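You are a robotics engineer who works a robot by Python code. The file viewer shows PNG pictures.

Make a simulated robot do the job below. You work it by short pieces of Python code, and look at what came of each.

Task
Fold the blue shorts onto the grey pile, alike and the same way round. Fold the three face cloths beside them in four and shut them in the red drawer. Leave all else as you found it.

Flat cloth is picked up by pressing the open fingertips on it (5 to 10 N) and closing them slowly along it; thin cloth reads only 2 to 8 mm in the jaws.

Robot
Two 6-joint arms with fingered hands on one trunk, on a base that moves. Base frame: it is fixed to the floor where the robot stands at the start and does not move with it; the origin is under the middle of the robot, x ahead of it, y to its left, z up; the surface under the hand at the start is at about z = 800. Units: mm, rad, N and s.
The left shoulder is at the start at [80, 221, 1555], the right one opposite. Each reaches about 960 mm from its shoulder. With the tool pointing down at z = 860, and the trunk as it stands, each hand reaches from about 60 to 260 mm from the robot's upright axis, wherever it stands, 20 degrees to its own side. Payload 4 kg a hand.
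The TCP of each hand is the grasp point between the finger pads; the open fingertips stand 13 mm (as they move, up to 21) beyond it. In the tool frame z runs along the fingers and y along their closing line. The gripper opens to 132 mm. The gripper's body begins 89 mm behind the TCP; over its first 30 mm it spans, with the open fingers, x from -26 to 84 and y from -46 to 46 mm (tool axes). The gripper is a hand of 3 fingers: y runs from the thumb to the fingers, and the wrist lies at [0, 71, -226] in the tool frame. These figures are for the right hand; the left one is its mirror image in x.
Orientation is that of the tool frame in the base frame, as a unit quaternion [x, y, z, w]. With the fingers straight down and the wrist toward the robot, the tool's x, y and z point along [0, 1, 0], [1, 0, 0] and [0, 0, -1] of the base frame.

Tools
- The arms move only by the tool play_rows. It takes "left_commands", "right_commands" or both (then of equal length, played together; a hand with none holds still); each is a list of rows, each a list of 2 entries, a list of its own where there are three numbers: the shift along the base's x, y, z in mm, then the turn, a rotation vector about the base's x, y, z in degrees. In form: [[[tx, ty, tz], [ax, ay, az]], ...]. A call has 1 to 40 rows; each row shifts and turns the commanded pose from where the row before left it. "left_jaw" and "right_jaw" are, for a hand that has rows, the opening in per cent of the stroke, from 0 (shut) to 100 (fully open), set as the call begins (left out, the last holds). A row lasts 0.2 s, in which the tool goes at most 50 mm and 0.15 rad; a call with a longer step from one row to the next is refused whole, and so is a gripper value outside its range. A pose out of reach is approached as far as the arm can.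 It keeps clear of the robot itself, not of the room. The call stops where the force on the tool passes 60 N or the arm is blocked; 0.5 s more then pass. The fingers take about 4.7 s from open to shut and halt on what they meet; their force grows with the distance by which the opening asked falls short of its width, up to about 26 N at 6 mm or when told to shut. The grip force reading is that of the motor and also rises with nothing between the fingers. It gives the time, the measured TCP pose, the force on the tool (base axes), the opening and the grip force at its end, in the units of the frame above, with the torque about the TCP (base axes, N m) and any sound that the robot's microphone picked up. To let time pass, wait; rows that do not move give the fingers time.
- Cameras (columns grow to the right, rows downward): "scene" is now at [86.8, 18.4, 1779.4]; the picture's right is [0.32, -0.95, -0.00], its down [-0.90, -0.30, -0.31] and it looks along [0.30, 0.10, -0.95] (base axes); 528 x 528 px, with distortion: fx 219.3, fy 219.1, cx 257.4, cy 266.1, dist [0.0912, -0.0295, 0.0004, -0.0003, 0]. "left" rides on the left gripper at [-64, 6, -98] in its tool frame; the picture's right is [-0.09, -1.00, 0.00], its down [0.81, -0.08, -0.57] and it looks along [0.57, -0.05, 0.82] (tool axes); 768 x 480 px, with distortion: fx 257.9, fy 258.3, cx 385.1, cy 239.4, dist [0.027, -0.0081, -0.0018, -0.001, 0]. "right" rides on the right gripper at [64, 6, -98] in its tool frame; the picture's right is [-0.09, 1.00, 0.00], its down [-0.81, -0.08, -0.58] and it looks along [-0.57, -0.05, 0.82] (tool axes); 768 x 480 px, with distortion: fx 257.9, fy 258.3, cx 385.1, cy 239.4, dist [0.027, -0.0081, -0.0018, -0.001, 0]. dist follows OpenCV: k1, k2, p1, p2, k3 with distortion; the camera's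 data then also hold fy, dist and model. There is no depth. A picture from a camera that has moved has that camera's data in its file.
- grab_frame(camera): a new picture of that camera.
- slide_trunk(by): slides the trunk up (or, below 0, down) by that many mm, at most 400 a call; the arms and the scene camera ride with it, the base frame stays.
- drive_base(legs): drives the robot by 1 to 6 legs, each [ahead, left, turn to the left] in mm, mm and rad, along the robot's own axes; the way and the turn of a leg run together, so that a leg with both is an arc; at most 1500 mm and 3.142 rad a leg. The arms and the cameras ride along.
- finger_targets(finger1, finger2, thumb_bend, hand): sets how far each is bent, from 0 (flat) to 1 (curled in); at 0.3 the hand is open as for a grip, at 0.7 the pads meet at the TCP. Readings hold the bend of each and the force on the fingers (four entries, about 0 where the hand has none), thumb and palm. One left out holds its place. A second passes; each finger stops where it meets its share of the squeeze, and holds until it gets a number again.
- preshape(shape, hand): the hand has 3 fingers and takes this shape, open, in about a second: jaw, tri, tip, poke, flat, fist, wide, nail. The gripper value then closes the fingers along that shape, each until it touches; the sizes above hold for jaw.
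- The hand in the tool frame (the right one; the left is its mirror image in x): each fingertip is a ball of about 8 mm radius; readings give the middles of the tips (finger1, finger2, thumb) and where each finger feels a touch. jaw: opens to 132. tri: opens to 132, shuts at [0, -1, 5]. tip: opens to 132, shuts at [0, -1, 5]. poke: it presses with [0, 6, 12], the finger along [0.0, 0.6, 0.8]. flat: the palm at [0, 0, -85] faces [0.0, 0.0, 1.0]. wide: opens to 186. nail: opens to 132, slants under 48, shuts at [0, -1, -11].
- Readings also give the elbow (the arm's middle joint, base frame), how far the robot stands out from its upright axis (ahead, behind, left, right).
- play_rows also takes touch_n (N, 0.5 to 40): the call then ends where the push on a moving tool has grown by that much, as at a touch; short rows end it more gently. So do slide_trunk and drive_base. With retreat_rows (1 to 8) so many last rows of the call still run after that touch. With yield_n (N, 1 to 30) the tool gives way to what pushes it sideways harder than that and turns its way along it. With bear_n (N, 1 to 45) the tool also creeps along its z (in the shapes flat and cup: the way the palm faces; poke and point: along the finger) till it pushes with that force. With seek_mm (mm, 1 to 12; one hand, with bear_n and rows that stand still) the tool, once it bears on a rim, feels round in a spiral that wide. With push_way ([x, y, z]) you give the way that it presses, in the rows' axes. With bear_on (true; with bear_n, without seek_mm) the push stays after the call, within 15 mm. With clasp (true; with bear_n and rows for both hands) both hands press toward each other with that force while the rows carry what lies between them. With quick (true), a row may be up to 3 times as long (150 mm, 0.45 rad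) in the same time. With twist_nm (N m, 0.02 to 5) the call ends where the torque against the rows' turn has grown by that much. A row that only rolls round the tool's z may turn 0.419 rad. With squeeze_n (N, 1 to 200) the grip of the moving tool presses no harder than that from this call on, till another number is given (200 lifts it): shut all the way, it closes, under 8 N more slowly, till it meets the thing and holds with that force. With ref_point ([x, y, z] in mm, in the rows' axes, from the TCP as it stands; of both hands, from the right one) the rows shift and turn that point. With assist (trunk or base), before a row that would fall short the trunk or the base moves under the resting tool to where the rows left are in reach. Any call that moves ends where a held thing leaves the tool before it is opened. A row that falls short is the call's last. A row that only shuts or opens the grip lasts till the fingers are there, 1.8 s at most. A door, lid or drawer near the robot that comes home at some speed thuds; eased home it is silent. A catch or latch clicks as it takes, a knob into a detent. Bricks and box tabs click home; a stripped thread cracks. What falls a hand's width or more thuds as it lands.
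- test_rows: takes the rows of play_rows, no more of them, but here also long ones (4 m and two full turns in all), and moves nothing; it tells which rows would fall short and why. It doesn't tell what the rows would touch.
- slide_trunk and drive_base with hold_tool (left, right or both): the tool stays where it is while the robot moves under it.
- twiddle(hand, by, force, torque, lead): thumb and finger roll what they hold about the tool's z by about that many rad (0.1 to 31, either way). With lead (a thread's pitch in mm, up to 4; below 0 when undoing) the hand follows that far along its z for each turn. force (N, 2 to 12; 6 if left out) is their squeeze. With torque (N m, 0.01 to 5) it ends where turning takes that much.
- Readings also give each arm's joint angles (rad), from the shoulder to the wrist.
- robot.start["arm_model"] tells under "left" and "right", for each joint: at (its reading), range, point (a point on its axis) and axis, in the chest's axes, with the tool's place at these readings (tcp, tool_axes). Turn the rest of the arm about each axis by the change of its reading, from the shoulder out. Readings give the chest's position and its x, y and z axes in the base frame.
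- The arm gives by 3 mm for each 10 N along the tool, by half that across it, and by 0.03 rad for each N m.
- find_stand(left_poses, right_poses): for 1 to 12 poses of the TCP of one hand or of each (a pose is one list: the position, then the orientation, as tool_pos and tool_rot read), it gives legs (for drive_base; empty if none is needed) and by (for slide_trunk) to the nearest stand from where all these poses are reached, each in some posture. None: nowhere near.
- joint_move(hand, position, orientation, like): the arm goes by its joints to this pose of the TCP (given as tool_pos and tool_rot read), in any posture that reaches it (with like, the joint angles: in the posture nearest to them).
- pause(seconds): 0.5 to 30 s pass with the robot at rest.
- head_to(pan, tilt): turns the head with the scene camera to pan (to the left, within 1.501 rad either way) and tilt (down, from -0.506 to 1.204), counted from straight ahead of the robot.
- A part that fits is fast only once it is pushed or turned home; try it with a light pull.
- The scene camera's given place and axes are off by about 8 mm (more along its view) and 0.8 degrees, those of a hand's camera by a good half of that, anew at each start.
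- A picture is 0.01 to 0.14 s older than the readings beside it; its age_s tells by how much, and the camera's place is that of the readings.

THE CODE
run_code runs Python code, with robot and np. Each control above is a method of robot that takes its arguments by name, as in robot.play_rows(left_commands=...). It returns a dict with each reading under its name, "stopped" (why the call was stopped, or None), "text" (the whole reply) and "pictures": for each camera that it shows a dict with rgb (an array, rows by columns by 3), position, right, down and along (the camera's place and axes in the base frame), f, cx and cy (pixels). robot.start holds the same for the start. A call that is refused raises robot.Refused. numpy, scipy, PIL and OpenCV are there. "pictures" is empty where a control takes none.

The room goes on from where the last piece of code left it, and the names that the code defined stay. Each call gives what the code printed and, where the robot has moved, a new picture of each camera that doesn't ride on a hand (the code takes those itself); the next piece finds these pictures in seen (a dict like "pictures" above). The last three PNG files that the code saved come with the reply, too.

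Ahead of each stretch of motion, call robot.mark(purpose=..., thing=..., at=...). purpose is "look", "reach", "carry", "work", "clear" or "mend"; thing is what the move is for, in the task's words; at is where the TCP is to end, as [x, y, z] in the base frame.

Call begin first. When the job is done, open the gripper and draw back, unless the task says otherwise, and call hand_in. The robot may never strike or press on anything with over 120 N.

Request:
begin()

```text
The code runs in /workdir/runs/start0.
time: 0.0
left_tool_pos: [486.1, 291.2, 851.5]
left_tool_rot: [0.707, 0.707, -0.001, -0.001]
left_force: [0.0, 0.0, 0.0]
left_ft_torque: [0.0, 0.0, 0.0]
left_finger_gap: 131.8
left_grip_force: 0.1
left_shape: jaw
left_bend: [0.3, 0.3, 0.3]
left_finger forces: [0.1, 0.1, 0.0, 0.0, 0.1, 0.0]
left_fingertips: [[-11.7, 74.0, 4.8], [12.1, 73.5, 5.1], [-0.1, -74.4, 3.7]]
left_joint angles: [0.147, 0.349, 0.0, 0.922, -0.101, -1.962, -0.152]
left_elbow: [242.0, 245.0, 1216.0]
right_tool_pos: [409.0, -73.3, 848.3]
right_tool_rot: [0.707, 0.707, -0.001, -0.001]
right_force: [0.0, 0.0, 0.0]
right_ft_torque: [0.0, 0.0, 0.0]
right_finger_gap: 131.8
right_grip_force: 0.0
right_shape: jaw
right_bend: [0.3, 0.3, 0.3]
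right_finger forces: [0.1, 0.0, 0.0, 0.1, 0.1, 0.0]
right_fingertips: [[11.4, 73.9, 3.9], [-11.7, 74.3, 5.6], [0.4, -74.9, 4.0]]
right_joint angles: [-0.354, 0.168, 0.0, 1.168, 0.246, -1.99, 0.379]
right_elbow: [174.0, -186.0, 1192.0]
trunk travel left (down, up): [-808.0, 32.0]
robot x, y, heading: [2.3, 1.0, 0.0]
stands out: [620.0, 290.0, 340.0, 310.0]
chest position: [3.7, 0.8, 1554.9]
chest axes: [[1.0, 0.0, -0.0024], [0.0, 1.0, -0.0005], [0.0024, 0.0005, 1.0]]
head pan, tilt: [0.321, 1.251]
at 0 s; pictures: scene
```

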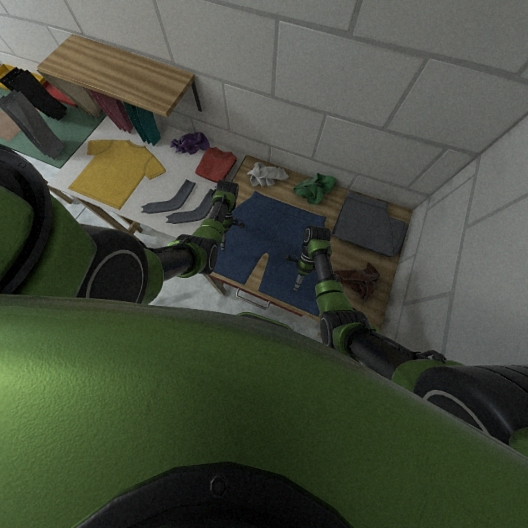

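```python
from PIL import Image
import cv2, json
print(robot.start.keys())
print(robot.start['text'][:200])
def save(p,name,scale=1,crop=None):
    im=Image.fromarray(p['rgb'] if isinstance(p,dict) else p)
    if crop: im=im.crop(crop)
    if scale!=1: im=im.resize((int(im.width*scale),int(im.height*scale)),Image.LANCZOS)
    im.save(name)
s0=robot.grab_frame(camera='scene')
print(s0.keys(), s0['pictures']['scene'].keys())
P0=s0['pictures']['scene']
print({k:v for k,v in P0.items() if k!='rgb'})
save(P0,'s0.png',4.5,(195,135,425,345))
l0=robot.grab_frame(camera='left')['pictures']['left']; r0=robot.grab_frame(camera='right')['pictures']['right']
save(l0,'l0.png',1.6);save(r0,'r0.png',1.6)
print({k:v for k,v in l0.items() if k!='rgb'})
print({k:v for k,v in r0.items() if k!='rgb'})
print(robot.start['arm_model'])
```

```text
dict_keys(['stopped', 'text', 'time', 'left_tool_pos', 'left_tool_rot', 'left_force', 'left_ft_torque', 'left_finger_gap', 'left_grip_force', 'left_shape', 'left_bend', 'left_finger forces', 'left_fingertips', 'left_joint angles', 'left_elbow', 'right_tool_pos', 'right_tool_rot', 'right_force', 'right_ft_torque', 'right_finger_gap', 'right_grip_force', 'right_shape', 'right_bend', 'right_finger forces', 'right_fingertips', 'right_joint angles', 'right_elbow', 'trunk travel left (down, up)', 'robot x, y, heading', 'stands out', 'chest position', 'chest axes', 'head pan, tilt', 'pictures', 'arm_model'])
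time: 0.0
left_tool_pos: [486.1, 291.2, 851.5]
left_tool_rot: [0.707, 0.707, -0.001, -0.001]
left_force: [0.0, 0.0, 0.0]
left_ft_torque: [0.0, 0.0, 0.0]
left_finger_gap: 131.8
left_grip_force: 0.1
lef
dict_keys(['stopped', 'text', 'taken', 'pictures']) dict_keys(['position', 'right', 'down', 'along', 'f', 'cx', 'cy', 'fy', 'dist', 'model', 'age_s', 'rgb'])
{'position': array([  86.8,   18.4, 1779.4]), 'right': array([ 3.161e-01, -9.487e-01, -3.000e-04]), 'down': array([-0.9013, -0.3002, -0.3123]), 'along': array([ 0.2962,  0.099 , -0.95  ]), 'f': 219.3, 'cx': 257.4, 'cy': 266.1, 'fy': 219.1, 'dist': array([ 0.0912, -0.0295,  0.0004, -0.0003,  0.    ]), 'model': 'radial', 'age_s': 0.024}
{'position': array([492.1, 227.7, 950.1]), 'right': array([-9.958e-01, -9.180e-02,  9.000e-04]), 'down': array([-0.0745,  0.8146,  0.5753]), 'along': array([-0.0536,  0.5728, -0.8179]), 'f': 257.9, 'cx': 385.1, 'cy': 239.4, 'fy': 258.3, 'dist': array([ 0.027 , -0.0081, -0.0018, -0.001 ,  0.    ]), 'model': 'radial', 'age_s': 0.046}
{'position': array([415.4,  -8.6, 946. ]), 'right': array([ 0.9956, -0.0931, -0.0012]), 'down': array([-0.0753, -0.8145,  0.5751]), 'along': array([-0.0545, -0.5726, -0.818 ]), 'f': 257.9, 'cx': 385.1, 'cy': 239.4, 'fy': 258.3, 'dist': array([ 0.027 , -0.0081, -0.0018, -0.001 ,  0.    ]), 'model': 'radial', 'age_s': 0.022}
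{'left': {'at': [0.14626, 0.34959, 0.0, 0.92188, -0.10123, -1.96158, -0.15115], 'range': [[-1.8675, 1.8675], [-1.15192, 2.16421], [0.0, 0.0], [0.03491, 2.56563], [-2.86234, 2.86234], [-2.00713, 2.00713], [-3.00197, 3.00197]], 'point': [[76.0, 220.0, 104.0], [76.3, 220.0, 0.4], [114.7, 225.7, -105.2], [239.4, 244.1, -338.5], [332.0, 257.8, -406.8], [552.0, 290.2, -474.8], [507.2, 290.2, -528.6]], 'axis': [[-0.0024, -0.0005, 1.0], [0.1458, -0.9893, -0.0002], [0.0, 0.0, 0.0], [0.1458, -0.9893, -0.0002], [-0.946, -0.1394, 0.2925], [0.1157, -0.9885, -0.0968], [0.6402, -0.0003, 0.7682]], 'slides': [False, False, False, False, False, False, False], 'tcp': [482.1, 290.3, -700.7], 'tool_axes': [[-0.0001, 1.0, 0.0005], [1.0, 0.0001, 0.0034], [0.0034, 0.0005, -1.0]]}, 'right': {'at': [-0.35465, 0.1679, 0.0, 1.16763, 0.24609, -1.99002, 0.37821], 'range': [[-1.8675, 1.8675], [-1.15192, 2.16421], [0.0, 0.0], [0.03491, 2.56563], [-2.86234, 2.86234], [-2.00713, 2.00713], [-3.00197, 3.00197]], 'point': [[76.0, -221.7, 103.8], [76.3, -221.6, 0.2], [94.2, -215.0, -110.7], [171.0, -186.7, -362.9], [262.7, -152.8, -425.1], [474.9, -74.2, -478.8], [430.1, -74.2, -532.5]], 'axis': [[0.0024, 0.0005, -1.0], [0.3473, -0.9378, 0.0003], [0.0, 0.0, 0.0], [0.3473, -0.9378, 0.0003], [0.9125, 0.3379, -0.2307], [0.2841, -0.9291, -0.2368], [-0.6403, 0.0, -0.7681]], 'slides': [False, False, False, False, False, False, False], 'tcp': [404.9, -74.1, -704.6], 'tool_axes': [[-0.0005, 1.0, 0.0004], [1.0, 0.0005, 0.0033], [0.0033, 0.0004, -1.0]]}}
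at 0 s; pictures: s0.png, l0.png, r0.png
```

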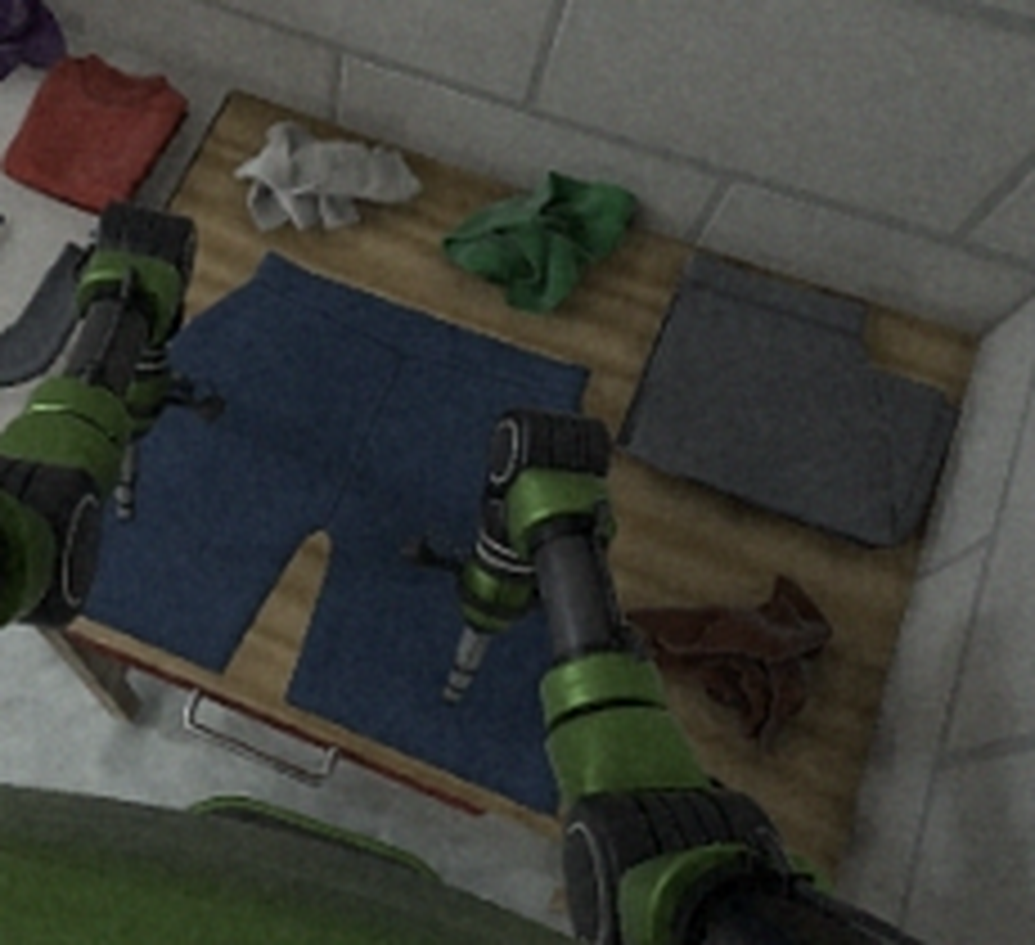

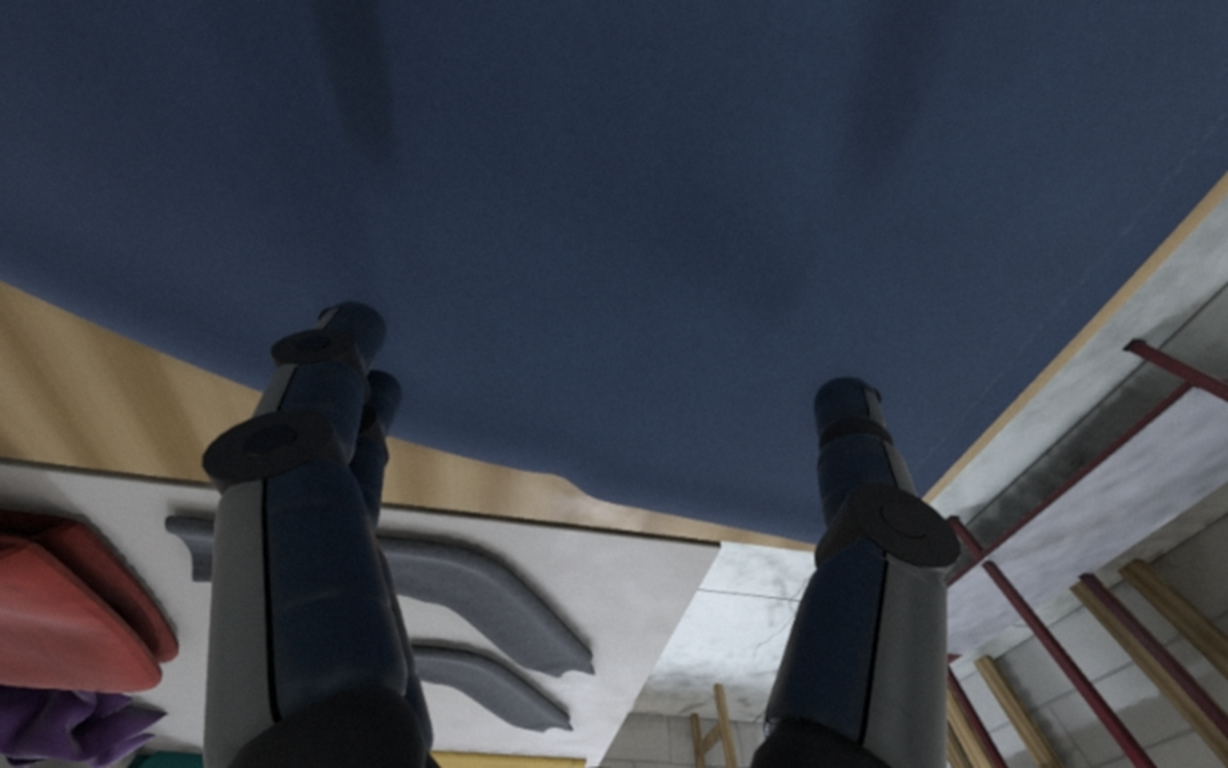

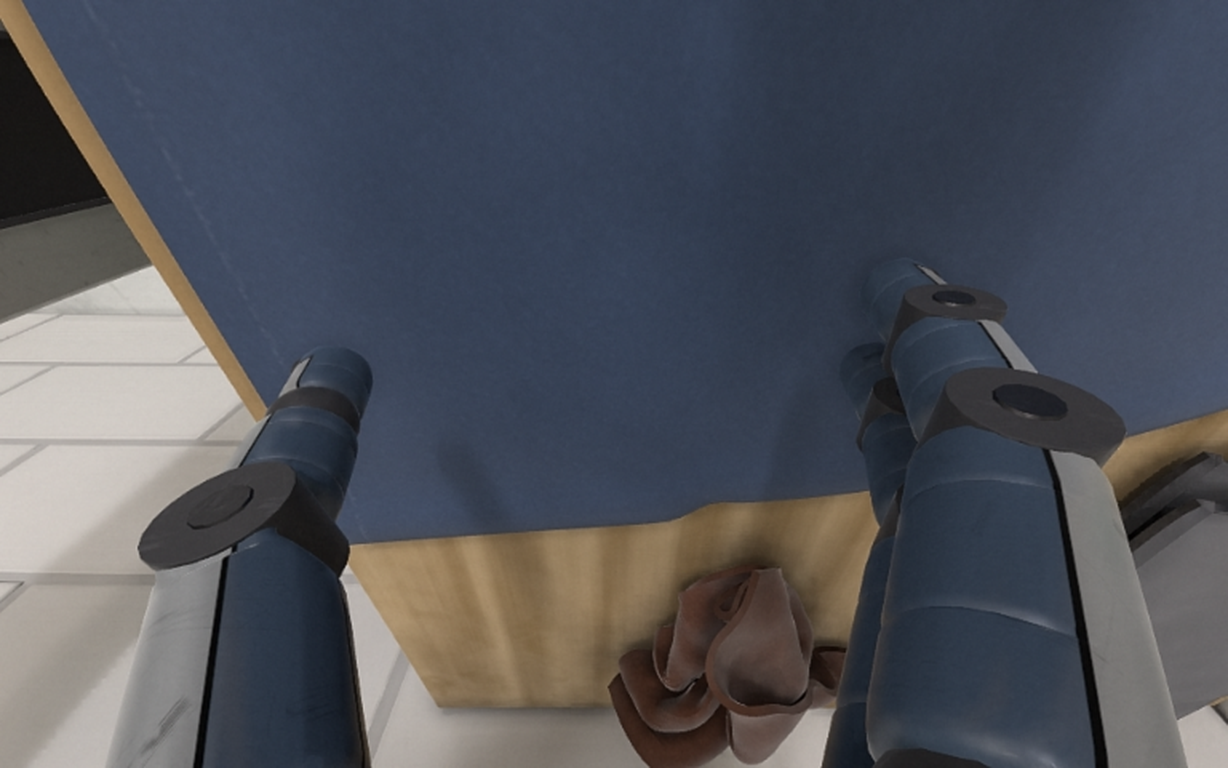

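```python
from PIL import ImageDraw
from scipy.spatial.transform import Rotation as Rot
def grab(cam,n=1):
    ps=[robot.grab_frame(camera=cam)['pictures'][cam] for _ in range(n)]
    p=dict(ps[-1]); p['rgb']=np.clip(np.mean([q['rgb'].astype(float) for q in ps],0)+.5,0,255).astype(np.uint8); return p
def camR(p):
    R=np.array([p['right'],p['down'],p['along']],float)
    u,s,vt=np.linalg.svd(R); return u@vt
def Kof(p): return np.array([[p['f'],0,p['cx']],[0,p['fy'],p['cy']],[0,0,1.]])
def proj(p,X):
    X=np.asarray(X,float); sh=X.shape[:-1]
    c=(X.reshape(-1,3)-p['position'])@camR(p).T
    z=np.where(c[:,2]>1,c[:,2],np.nan)
    x=c[:,0]/z;y=c[:,1]/z;r2=x*x+y*y;k1,k2,p1,p2,k3=p['dist']
    r2=np.where(r2>3.6,np.nan,r2)
    d=1+k1*r2+k2*r2*r2+k3*r2**3
    xd=x*d+2*p1*x*y+p2*(r2+2*x*x); yd=y*d+p1*(r2+2*y*y)+2*p2*x*y
    return np.stack([p['f']*xd+p['cx'],p['fy']*yd+p['cy']],-1).reshape(*sh,2)
def ray(p,uv):
    n=cv2.undistortPointsIter(np.array(uv,float).reshape(-1,1,2),Kof(p),np.array(p['dist'],float),None,None,(3,50,1e-9)).reshape(-1,2)
    d=np.c_[n,np.ones(len(n))]@camR(p); return d/np.linalg.norm(d,axis=1)[:,None]
def back(p,uv,z):
    d=ray(p,uv); t=(z-p['position'][2])/d[:,2]; return (p['position']+d*t[:,None]).squeeze()
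def tri(obs):
    A=np.zeros((3,3));b=np.zeros(3)
    for p,uv in obs:
        d=ray(p,uv)[0];M=np.eye(3)-np.outer(d,d);A+=M;b+=M@p['position']
    X=np.linalg.solve(A,b); return X,[np.round(proj(p,X)-uv,1) for p,uv in obs]
def ortho(p,z=800,xr=(230,930),yr=(-560,520),s=1.0,grid=50,gain=1.0,name=None,marks=(),gamma=1.0):
    xs=xr[1]-np.arange(int((xr[1]-xr[0])*s))/s; ys=yr[1]-np.arange(int((yr[1]-yr[0])*s))/s
    X,Y=np.meshgrid(xs,ys,indexing='ij')
    uv=np.nan_to_num(proj(p,np.stack([X,Y,np.full_like(X,z)],-1)),nan=-10).astype(np.float32)
    im=cv2.remap(p['rgb'],uv[...,0],uv[...,1],cv2.INTER_CUBIC)
    im=np.clip(255*(im.astype(float)*gain/255)**gamma,0,255).astype(np.uint8)
    if name is None: return im
    I=Image.fromarray(im);D=ImageDraw.Draw(I,'RGBA')
    if grid:
        for x in range(int(np.ceil(xr[0]/grid)*grid),int(xr[1])+1,grid):
            v=(xr[1]-x)*s; D.line([(0,v),(I.width,v)],fill=(255,255,0,45)); D.text((2,v-11),str(x),fill=(255,255,0,255))
        for y in range(int(np.ceil(yr[0]/grid)*grid),int(yr[1])+1,grid):
            u=(yr[1]-y)*s; D.line([(u,0),(u,I.height)],fill=(255,255,0,45)); D.text((u+2,2),str(y),fill=(255,255,0,255))
    for m in marks:
        u=(yr[1]-m[1])*s;v=(xr[1]-m[0])*s; D.ellipse([u-3,v-3,u+3,v+3],outline=(255,0,0,255))
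    I.save(name); return im
S0=grab('scene',12)
ortho(S0,800,s=1.2,gain=1.7,name='o0.png')
ortho(S0,810,xr=(520,900),yr=(-520,-80),s=2.4,gain=2.2,name='o1.png')
save(S0,'s0.png',2)
```

```text
at 0 s; pictures: o0.png, o1.png, s0.png
```

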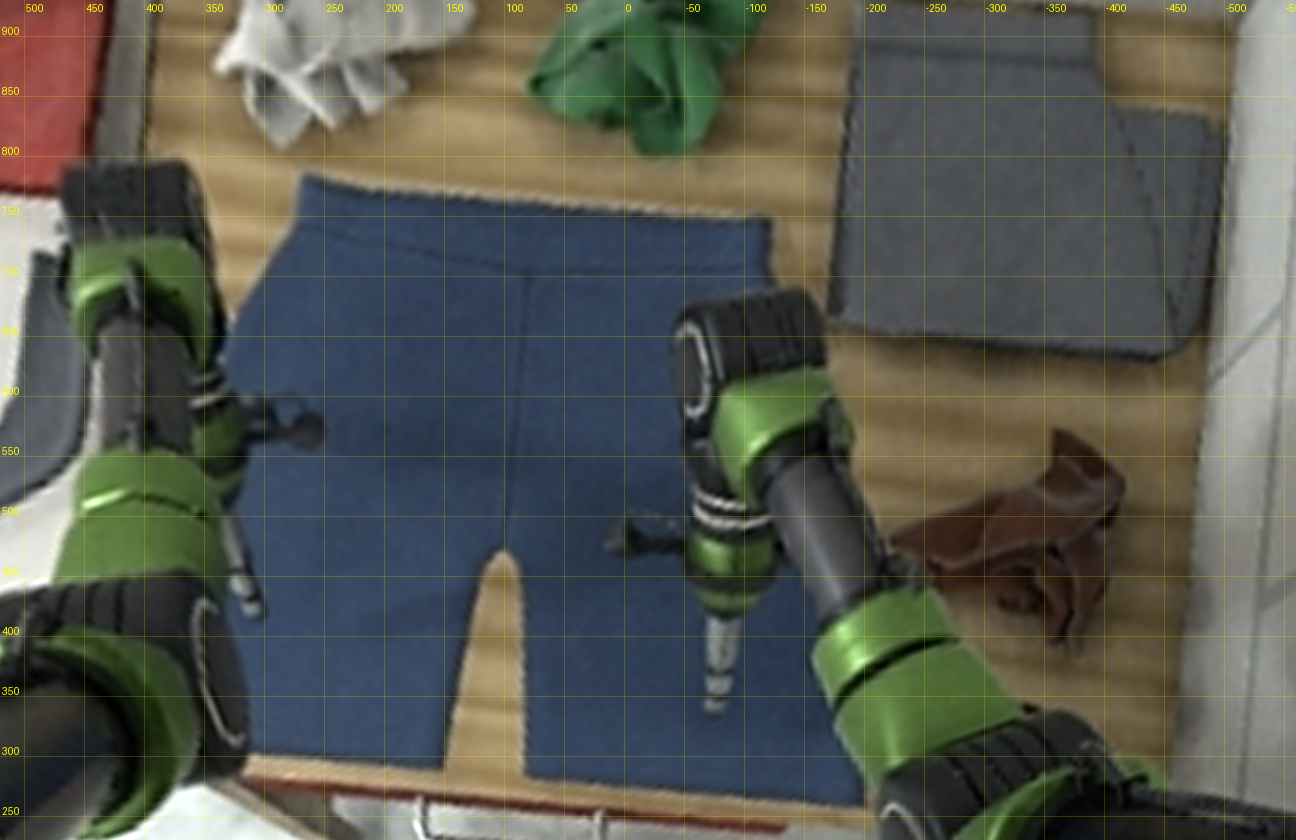

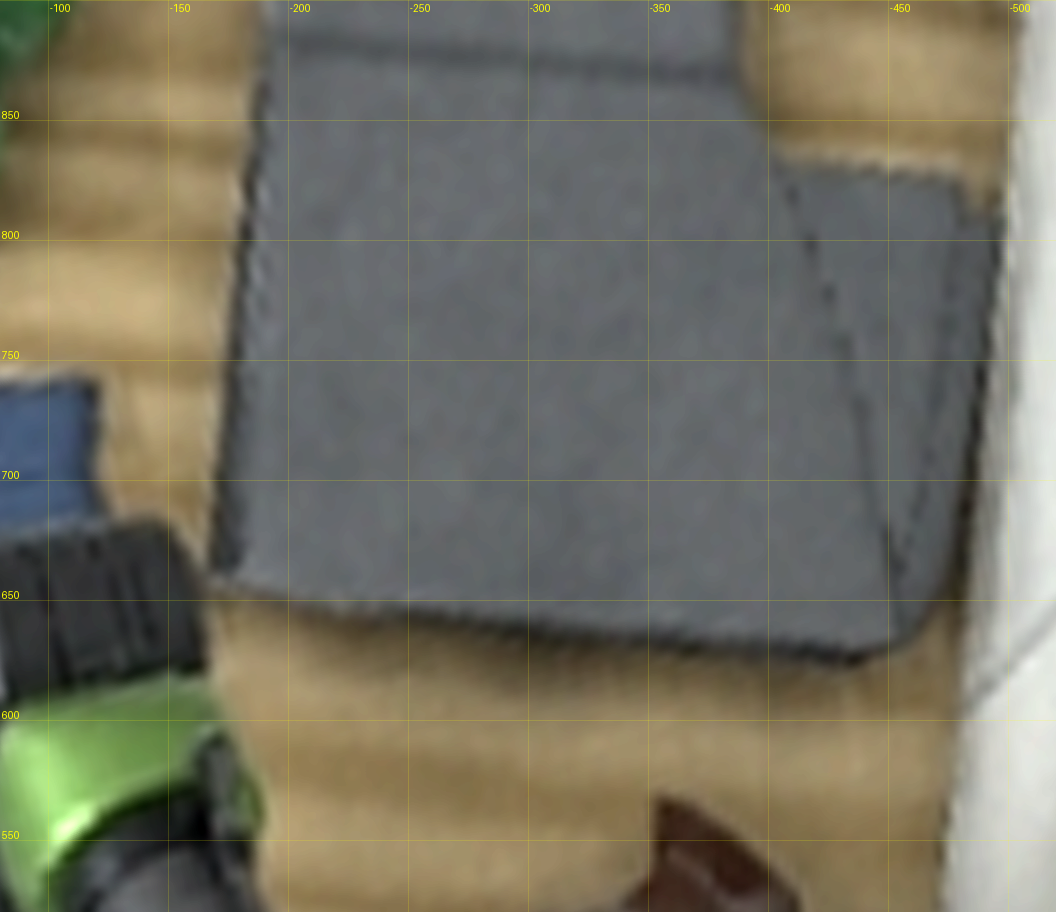

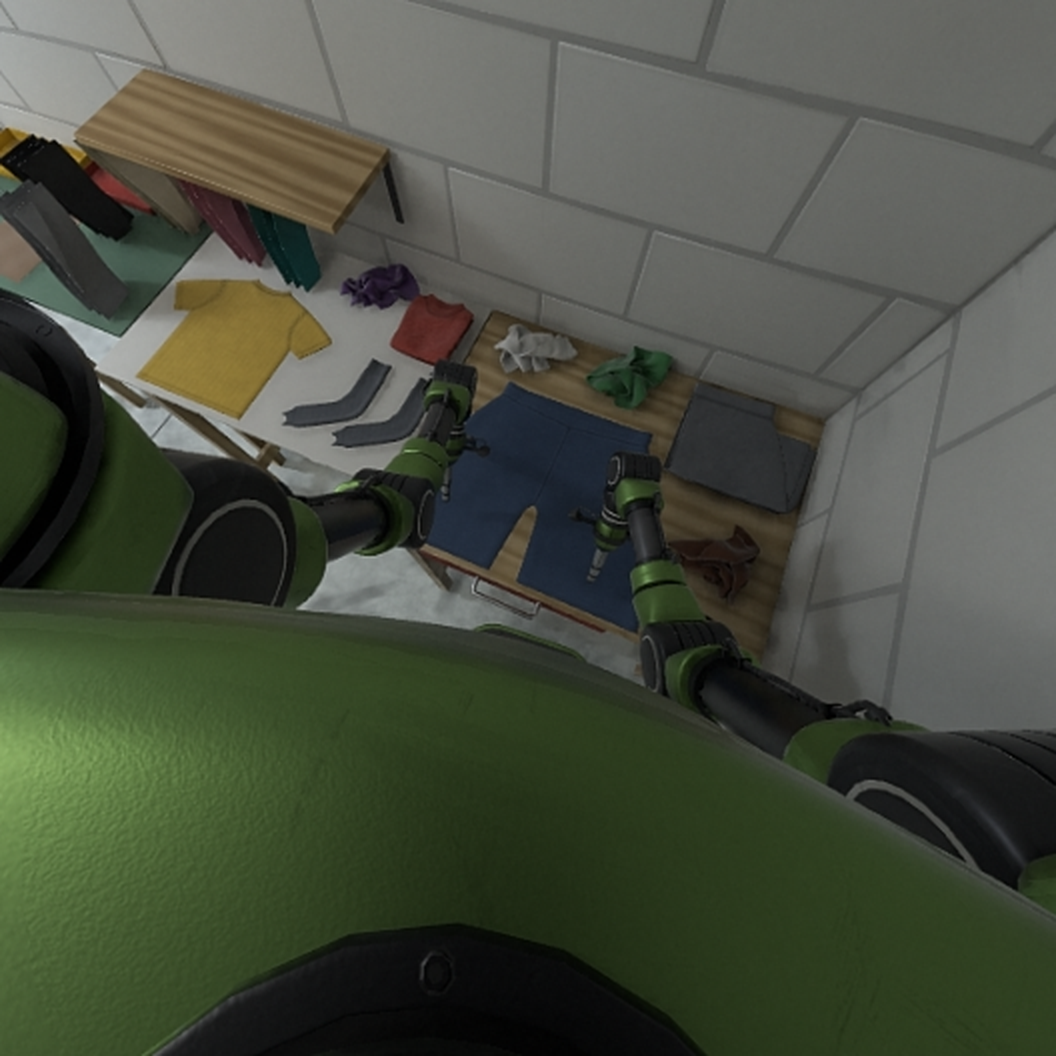

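```python
import time
from scipy.optimize import least_squares
AM=robot.start['arm_model']
ST=robot.start
JI=[0,1,3,4,5,6]
def rotm(a,t):
    a=np.asarray(a,float);a=a/np.linalg.norm(a);K=np.array([[0,-a[2],a[1]],[a[2],0,-a[0]],[-a[1],a[0],0]])
    return np.eye(3)+np.sin(t)*K+(1-np.cos(t))*K@K
def fk(h,q):
    m=AM[h];R=np.eye(3);t=np.zeros(3);pts=[];axs=[]
    for j in JI:
        p=np.array(m['point'][j]);a=np.array(m['axis'][j])
        pts.append(R@p+t);axs.append(R@a)
        Rj=rotm(a,q[j]-m['at'][j]); t=R@(p-Rj@p)+t; R=R@Rj
    return R@np.array(m['tcp'])+t, R@np.array(m['tool_axes']).T, np.array(pts), np.array(axs)
def chest(st=None):
    st=st or ST
    return np.array(st['chest position'],float),np.array(st['chest axes'],float).T
def ik(h,P,Rt,q0,ch=None,it=60):
    cp,cR=ch if ch is not None else chest()
    P=cR.T@(np.asarray(P,float)-cp);Rt=cR.T@Rt
    q=np.array(q0,float);rg=np.array(AM[h]['range'])
    for i in range(it):
        p,R,pts,axs=fk(h,q)
        e=np.r_[P-p,200*Rot.from_matrix(Rt@R.T).as_rotvec()]
        if np.linalg.norm(e)<.3: break
        J=np.vstack([np.cross(axs,p-pts).T,200*axs.T])
        dq=np.linalg.solve(J.T@J+100*np.eye(6),J.T@e); m=np.abs(dq).max()
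        if m>.35: dq*=.35/m
        q[JI]=np.clip(q[JI]+dq,rg[JI,0],rg[JI,1])
    return q,np.linalg.norm(e)
for h in ['left','right']:
    p,R,pts,axs=fk(h,ST[h+'_joint angles']);cp,cR=chest();print(cp+cR@p,ST[h+'_tool_pos']);print((pts@cR.T+cp).round())
ortho(l0,803,xr=(200,750),yr=(100,600),s=1.6,gain=1.5,name='a.png')
ortho(r0,803,xr=(200,750),yr=(-550,50),s=1.6,gain=1.0,name='b.png')
ortho(S0,800,xr=(150,1100),yr=(-620,560),s=1.0,gain=1.7,name='c.png')
```

```text
[483.61335964 290.84941307 852.71263312] [486.1, 291.2, 851.5]
[[  80.  221. 1659.]
 [  80.  221. 1555.]
 [ 242.  245. 1216.]
 [ 334.  259. 1147.]
 [ 554.  291. 1078.]
 [ 509.  291. 1025.]]
[407.20057446 -73.8866588  849.49295836] [409.0, -73.3, 848.3]
[[  80. -221. 1659.]
 [  80. -221. 1555.]
 [ 174. -186. 1192.]
 [ 265. -152. 1129.]
 [ 478.  -74. 1075.]
 [ 433.  -74. 1022.]]
at 0 s; pictures: a.png, b.png, c.png
```

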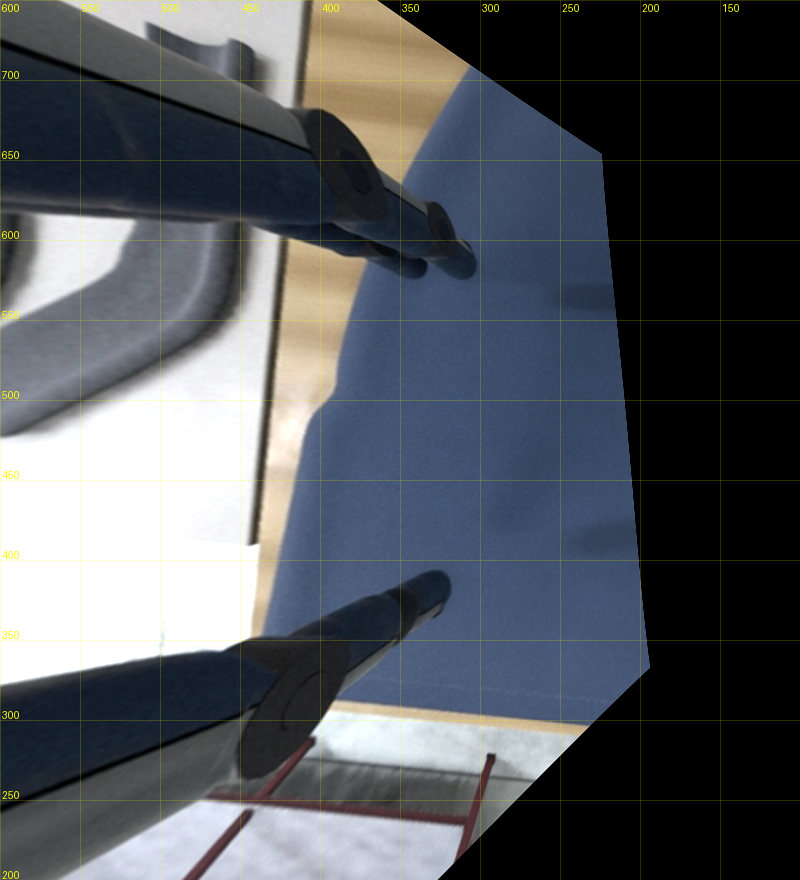

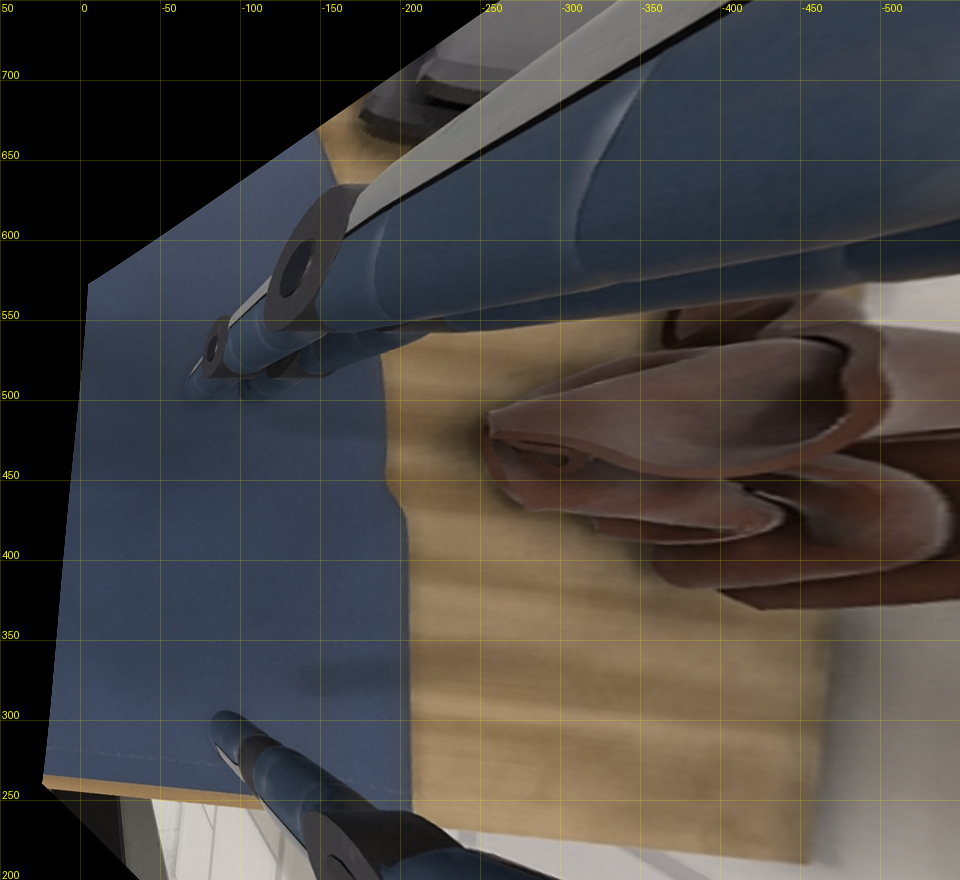

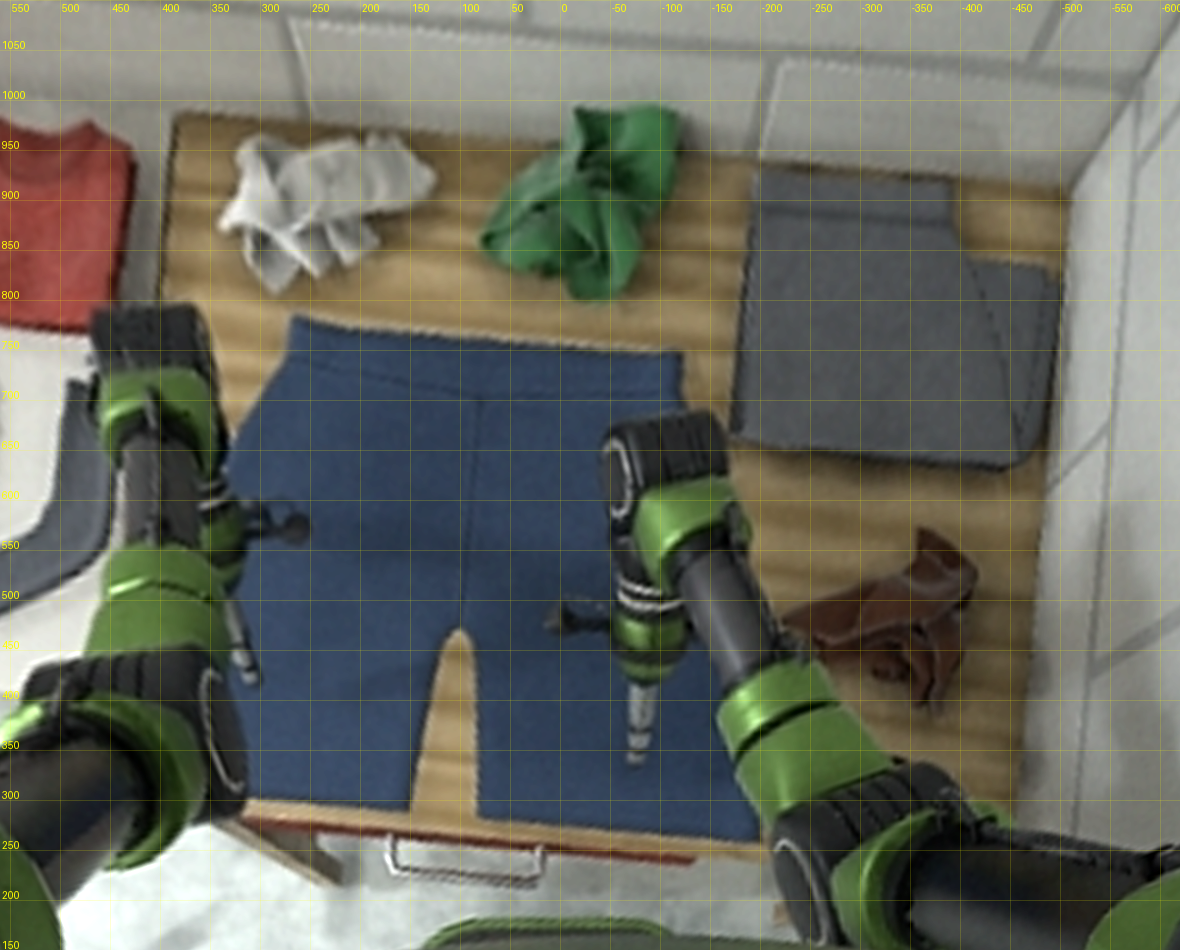

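```python
def unit(v): v=np.asarray(v,float); return v/np.linalg.norm(v)
GEO={}
for h in ['left','right']:
    p,R,pts,axs=fk(h,np.zeros(7))
    print(h,p.round(1));print(R.round(3));print(pts.round(1));print(axs.round(3))
    GEO[h]=dict(p=p,R=R,pts=pts,axs=axs,wt=R.T@(pts[4]-p))
    print(GEO[h]['wt'])
def ori(psi,lean=0,ldir=0):
    # psi: azimuth of tool y (finger side); lean: fingers tip toward azimuth ldir
    R=np.array([[0,1,0],[1,0,0],[0,0,-1.]]).T
    R=rotm([0,0,1],np.radians(psi))@R
    a=np.radians(ldir); return rotm([np.sin(a),-np.cos(a),0],np.radians(lean))@R
print(ori(0,30,0).round(2))
def quat(R): return Rot.from_matrix(R).as_quat().tolist()
r=robot.test_rows(left_commands=[[[200,0,0],[0,0,90]]]);print(r['text'])
r=robot.find_stand(left_poses=[[780,260,815]+quat(ori(100)),[745,-110,830]+quat(ori(100,30,90))],right_poses=[[330,420,815]+quat(ori(-90)),[250,-195,830]+quat(ori(-90,30,90))]);print(r['text'])
r=robot.find_stand(right_poses=[[780,260,815]+quat(ori(-100)),[745,-110,830]+quat(ori(-100,30,90))],left_poses=[[330,420,815]+quat(ori(90)),[250,-195,830]+quat(ori(90,30,90))]);print(r['text'])
```

```text
left [ 169.5  220.5 -934.7]
[[-0.     0.764  0.645]
 [ 1.    -0.     0.   ]
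 [ 0.     0.645 -0.764]]
[[ 7.600e+01  2.200e+02  1.040e+02]
 [ 7.630e+01  2.200e+02  4.000e-01]
 [ 1.151e+02  2.202e+02 -3.745e+02]
 [ 7.740e+01  2.203e+02 -4.841e+02]
 [ 7.800e+01  2.204e+02 -7.166e+02]
 [ 7.820e+01  2.204e+02 -7.866e+02]]
[[-0.002 -0.     1.   ]
 [ 0.    -1.    -0.001]
 [ 0.    -1.    -0.001]
 [-0.002 -0.     1.   ]
 [ 0.    -1.    -0.   ]
 [-0.002 -0.     1.   ]]
[ 9.84493776e-03  7.06707131e+01 -2.25660155e+02]
right [ 169.3 -221.1 -934.8]
[[ 0.     0.764  0.645]
 [ 1.    -0.     0.   ]
 [ 0.001  0.645 -0.764]]
[[ 7.600e+01 -2.217e+02  1.038e+02]
 [ 7.630e+01 -2.216e+02  2.000e-01]
 [ 1.151e+02 -2.215e+02 -3.747e+02]
 [ 7.740e+01 -2.214e+02 -4.842e+02]
 [ 7.800e+01 -2.213e+02 -7.168e+02]
 [ 7.810e+01 -2.212e+02 -7.867e+02]]
[[ 0.002  0.    -1.   ]
 [ 0.    -1.    -0.001]
 [ 0.    -1.    -0.001]
 [ 0.002  0.001 -1.   ]
 [-0.    -1.    -0.001]
 [ 0.002  0.001 -1.   ]]
[-5.45640032e-02  7.07436358e+01 -2.25570260e+02]
[[ 0.    0.87  0.5 ]
 [ 1.    0.    0.  ]
 [ 0.    0.5  -0.87]]
left hand would fall short: row 1 (row 1: the arm is stretched; short by 135.0 mm and 1.047 rad; the last pose is in reach with the trunk moved by -250.0 mm; with assist the robot looks for a place from which the rows are in reach)
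left fingertips at the last pose, as now bent (base frame): [[697.0, 365.0, 847.0], [673.0, 365.0, 847.0], [685.0, 216.0, 848.0]]
legs: None
by: None
legs: None
by: None
at 0 s; pictures: scene
```

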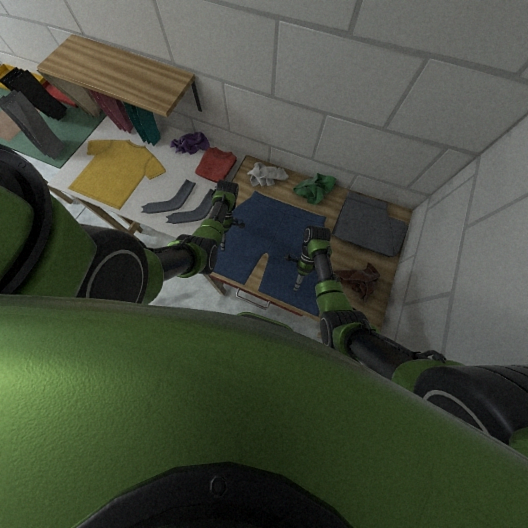

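```python
def Rz(a): c,s=np.cos(a),np.sin(a); return np.array([[c,-s,0],[s,c,0],[0,0,1.]])
def Ry(a): c,s=np.cos(a),np.sin(a); return np.array([[c,0,s],[0,1,0],[-s,0,c]])
R0=GEO['left']['R'].copy(); u_,s_,v_=np.linalg.svd(R0); R0=u_@v_
WT=np.array([0,70.7,-225.6]); L1=np.hypot(38.8,375);L2=np.hypot(37.3,342);A1=np.arctan2(38.8,375);A2=np.arctan2(-37.3,342)
RG=np.array(AM['left']['range'])
def aik(h,P,Rt,stand,flip=None):
    # stand=(x,y,heading,chest z); returns list of (margin,q,points in base frame)
    s=1 if h=='left' else -1
    Rb=Rz(stand[2]);cp=np.array([stand[0],stand[1],stand[3]])
    Wb=np.asarray(P,float)+Rt@WT
    S=np.array([76.3,s*221,0]);W=Rb.T@(Wb-cp)-S;Rc=Rb.T@Rt
    az=np.arctan2(W[1],W[0]);r=np.hypot(W[0],W[1]);d=np.hypot(r,W[2])
    over=d-(L1+L2)
    c=np.clip((d*d-L1*L1-L2*L2)/(2*L1*L2),-1,1);b=np.arccos(c)
    q4=b+A1-A2; th=np.arctan2(r,-W[2])-np.arctan2(L2*np.sin(b),L1+L2*c); q2=th-A1
    M=(Rz(az)@Ry(-(q2+q4))).T@Rc@R0.T
    E=S+Rz(az)@np.array([L1*np.sin(th),0,-L1*np.cos(th)])
    out=[]
    for f in ([1,-1] if flip is None else [flip]):
        be=f*np.arccos(np.clip(M[2,2],-1,1))   # = -q6
        a5=np.arctan2(f*M[1,2],f*M[0,2]);a7=np.arctan2(f*M[2,1],-f*M[2,0])
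        q=np.array([s*az,q2,0,q4,s*a5,-be,s*a7])
        mg=np.minimum(q-RG[:,0],RG[:,1]-q)[JI].min()
        mg=min(mg,-over/100)
        out.append((mg,q,dict(S=cp+Rb@S,E=cp+Rb@E,W=Wb,P=np.asarray(P,float),R=Rt)))
    return out
def standof(st): 
    return (st['chest position'][0],st['chest position'][1],st['robot x, y, heading'][2],st['chest position'][2])
for h in ['left','right']:
    print(aik(h,ST[h+'_tool_pos'],Rot.from_quat(ST[h+'_tool_rot']).as_matrix(),standof(ST),1)[0][:2],ST[h+'_joint angles'])
def spheres(h,g):
    sx=1 if h=='right' else -1
    S,E,W,P,R=g['S'],g['E'],g['W'],g['P'],g['R']
    t=np.linspace(0,1,6)[:,None]
    pts=[S+(E-S)*t,E+(W-E)*t[1:]]; rad=[np.full(6,65.),np.array([60,55,50,50,52.])]
    loc=np.array([[0,30,-175],[0,0,-125],[0,0,-85],[0,0,-40],[0,0,-5],[sx*64,6,-105]],float)
    pts.append(P+loc@R.T);rad.append(np.array([48,48,50,50,35,28.]))
    return np.vstack(pts),np.concatenate(rad)
def armgap(gl,gr):
    a,ra=spheres('left',gl);b,rb=spheres('right',gr)
    return (np.linalg.norm(a[:,None]-b[None],axis=2)-ra[:,None]-rb[None]).min()
TH=np.radians(-5.5); T0=np.array([265.,0]) # table frame: u away from the front edge, v to the left
def tuv(p): p=np.asarray(p,float)[...,:2]-T0; return np.stack([p[...,0]*np.cos(TH)+p[...,1]*np.sin(TH),-p[...,0]*np.sin(TH)+p[...,1]*np.cos(TH)],-1)
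def envgap(h,g,stand):
    a,ra=spheres(h,g); uv=tuv(a)
    tb=np.hypot(np.maximum(-uv[:,0]-20,0),np.maximum(a[:,2]-800,0))-ra
    wall=np.minimum(uv[:,1]+470-ra,710-uv[:,0]-ra)
    c=(a-np.array([stand[0],stand[1],0]))@Rz(stand[2])
    dx=np.maximum(np.abs(c[:,0]+25)-125,0);dy=np.maximum(np.abs(c[:,1])-140,0)
    body=np.hypot(dx,dy)-ra
    return min(tb[:13].min(),tb[16]), wall.min(), body[3:].min()
def foldpath(A,B,hgt,n,z0=815,z1=830):
    t=np.linspace(0,np.pi,n);s=(1-np.cos(t))/2
    return np.c_[A[0]+(B[0]-A[0])*s,A[1]+(B[1]-A[1])*s,z0+(z1-z0)*s+hgt*np.sin(t)]
from scipy.optimize import differential_evolution
def score(x,near,det=False,mov=False):
    far='right' if near=='left' else 'left'
    st0=np.array([x[0],x[1],x[2],x[3]]); 
    Pn=foldpath((345,415),(268,-182),170,5);Pf=foldpath((752,255),(717,-100),130,5)
    out=[]
    for i in range(5):
        s=i/4; res={}
        for h,P,k in [(near,Pn[i],4),(far,Pf[i],8)]:
            R=rotm([np.cos(TH),np.sin(TH),0],np.radians(x[k+3]*s))@ori(x[k]+(x[k+1])*s)
            R=R@rotm([0,1,0],np.radians(x[k+2]))
            res[h]=aik(h,P,R,st0,1)[0]
        e=[envgap(h,res[h][2],st0) for h in res]
        out.append([res[near][0]*200,res[far][0]*200,armgap(res['left'][2],res['right'][2]),*np.min(e,0)])
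    out=np.array(out)
    bg=-tuv(st0[:2])[0]-(60+125+ (140*abs(np.sin(st0[2]-TH))*.5))
    if det: return out.round(),bg
    return -min(out.min(),bg+20)
t=time.time()
for near in ['left','right']:
    bnds=[(-150,120),(-100,600),(-1.2,1.2),(1100,1585),(-170,170),(-40,40),(-15,15),(20,50),(-170,170),(-40,40),(-15,15),(20,50)]
    r=differential_evolution(score,bnds,args=(near,),popsize=7,maxiter=70,seed=1,polish=False)
    print(near,r.fun,r.x.round(2));print(score(r.x,near,True));print(time.time()-t)
```

```text
(np.float64(0.05268914758067922), array([ 0.14434822,  0.3603921 ,  0.        ,  0.89746962, -0.10000112,
       -1.95444085, -0.1481095 ])) [0.147, 0.349, 0.0, 0.922, -0.101, -1.962, -0.152]
(np.float64(0.018799296884008942), array([-0.35168573,  0.17510194,  0.        ,  1.15207591,  0.24574244,
       -1.9883307 ,  0.37436061])) [-0.354, 0.168, 0.0, 1.168, 0.246, -1.99, 0.379]
left 65.0 [-6.31300e+01  8.25500e+01  1.15000e+00  1.42441e+03  1.11000e+02
  1.02900e+01 -4.89000e+00  2.09000e+01  9.96300e+01  4.27000e+00
 -3.54000e+00  3.65700e+01]
(array([[ 44.,  -7., 242.,  88., 202.,  25.],
       [ 79.,  65.,  90., 178., 202., -18.],
       [ 85.,  61., -49., 215., 202., -65.],
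       [ 13.,  85.,  19., 174., 203., -65.],
       [-25.,  53., 120.,  72., 191., -65.]]), np.float64(83.17332840083367))
4.013685464859009
right 44.10529480486284 [ 9.0790e+01  4.5740e+02 -1.0200e+00  1.2305e+03 -1.0105e+02 -3.5680e+01
  1.0360e+01  3.7570e+01  1.3302e+02 -4.0600e+00  1.1880e+01  2.0420e+01]
(array([[ 56.,  20., -15.,  17., 170., -44.],
       [  3.,  -7.,  53.,  54., 169., -33.],
       [-28., -28., 189., 114., 168.,  37.],
       [-38., -10., 307., 182., 168.,  98.],
       [-10., -26., 312.,  73.,  81., 130.]]), np.float64(-23.737801868638684))
17.703489780426025
at 0 s; pictures: none, as the robot has not moved
```

```python
UX=np.array([np.cos(TH),np.sin(TH),0]);VY=np.array([-np.sin(TH),np.cos(TH),0])
An,Bn,Af,Bf=np.array([345,410,818.]),np.array([287,-190,835.]),np.array([750,252,818.]),np.array([717,-105,835.])
def score2(x,near,det=False):
    far='right' if near=='left' else 'left'
    sA=np.array([x[0],x[1],x[2],x[3]]);D=x[4]; sB=sA.copy(); sB[:2]-=D*VY[:2]
    out=[]
    for i,(st,sg) in enumerate([(sA,0),(sA,1),(sB,2),(sB,3)]):
        res={}
        for h,A,B,hg,k in [(near,An,Bn,170,5),(far,Af,Bf,85,8)]:
            M=(A+B)/2+[0,0,hg]
            P=[A,M+VY*D/2,M-VY*D/2,B][sg]; tl=[0,x[11],x[11],50][sg]
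            R=rotm(UX,np.radians(tl))@ori(x[k]+x[k+1]*sg/3)@rotm([0,1,0],np.radians(x[k+2]))
            res[h]=aik(h,P,R,st,1)[0]
        e=[envgap(h,res[h][2],st) for h in res]
        out.append([res[near][0]*200,res[far][0]*200,armgap(res['left'][2],res['right'][2]),*np.min(e,0)])
    out=np.array(out)
    bg=-tuv(sA[:2])[0]-(60+125+ (140*abs(np.sin(sA[2]-TH))*.6))
    wg=tuv(sB[:2])[1]+470-330
    if det: return out.round(),bg,wg
    return -min(out.min(),bg+10,wg+10)
for near,pn,pf in [('left',90,-90),('left',90,90),('right',-90,90),('right',-90,-90),('right',90,90)]:
    bnds=[(-100,120),(0,600),(-.8,.4),(1100,1500),(200,330),(pn-40,pn+30),(-20,20),(-8,8),(pf-40,pf+30),(-20,20),(-8,8),(0,45)]
    r=differential_evolution(score2,bnds,args=(near,),popsize=8,maxiter=90,seed=1,polish=False)
    print(near,pn,pf,round(r.fun),r.x.round(2).tolist());print(score2(r.x,near,True))
```

```text
left 90 -90 8 [109.01, 317.66, -0.31, 1407.2, 258.08, 65.49, -16.16, 7.55, -116.67, -14.43, 6.89, 1.18]
(array([[ 47.,  52., 203.,  86., 178.,  10.],
       [ 19., 155.,   0., 173., 180.,  -4.],
       [  9., 151.,  -8., 172., 182.,  -6.],
       [  4.,  -7.,  -6.,  38.,  86.,  -3.]]), np.float64(-17.09409686457022), np.float64(183.1657049781395))
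left 90 90 20 [77.28, 341.14, -0.18, 1408.34, 316.76, 61.88, -6.69, 4.2, 114.86, -17.55, -1.86, 2.7]
(array([[ 50., -20., 171.,  90., 203.,  24.],
       [  7.,  75., -20., 185., 202., -15.],
       [  3.,  61., -19., 185., 183., -14.],
       [ 39.,  27.,  -2.,  48.,  93., -20.]]), np.float64(27.860813610131487), np.float64(144.81941713087872))
right -90 90 9 [99.62, 509.14, -0.59, 1254.86, 329.78, -124.88, -17.76, -3.44, 106.67, -14.91, -7.25, 25.09]
(array([[ 47.,  96.,  36.,  75., 179.,  -9.],
       [ -4.,  62., 121., 106., 176.,  22.],
       [ -1.,  57., 123., 108., 175.,  21.],
       [ -8.,  -7., 279.,  29.,  21.,  35.]]), np.float64(-11.620239242441244), np.float64(301.17056639904763))
right -90 -90 18 [103.33, 530.57, -0.76, 1205.49, 326.8, -116.57, -18.25, -2.86, -129.08, -18.0, 7.74, 27.98]
(array([[ 22.,  14.,  13.,  52., 206., -18.],
       [ -7.,   1.,  88.,  72., 205.,  39.],
       [ -4.,   9.,  90.,  74., 204.,  39.],
       [-14., -18., 212.,  35.,  19.,  48.]]), np.float64(-24.701838471768497), np.float64(325.83706166535273))
right 90 90 29 [77.68, 103.82, 0.1, 1376.57, 225.98, 117.31, 5.46, 6.75, 84.81, 19.23, -5.94, 41.59]
(array([[ -1.,  66., -22.,  94., 171., -29.],
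       [-28.,  91., -18., 143., 171., -23.],
       [-25., 101., -26., 143.,  60., -22.],
       [ 49., -29., 201.,  58., -10.,  28.]]), np.float64(-4.929770559337783), np.float64(-0.592815342699339))
at 0 s; pictures: none, as the robot has not moved
```

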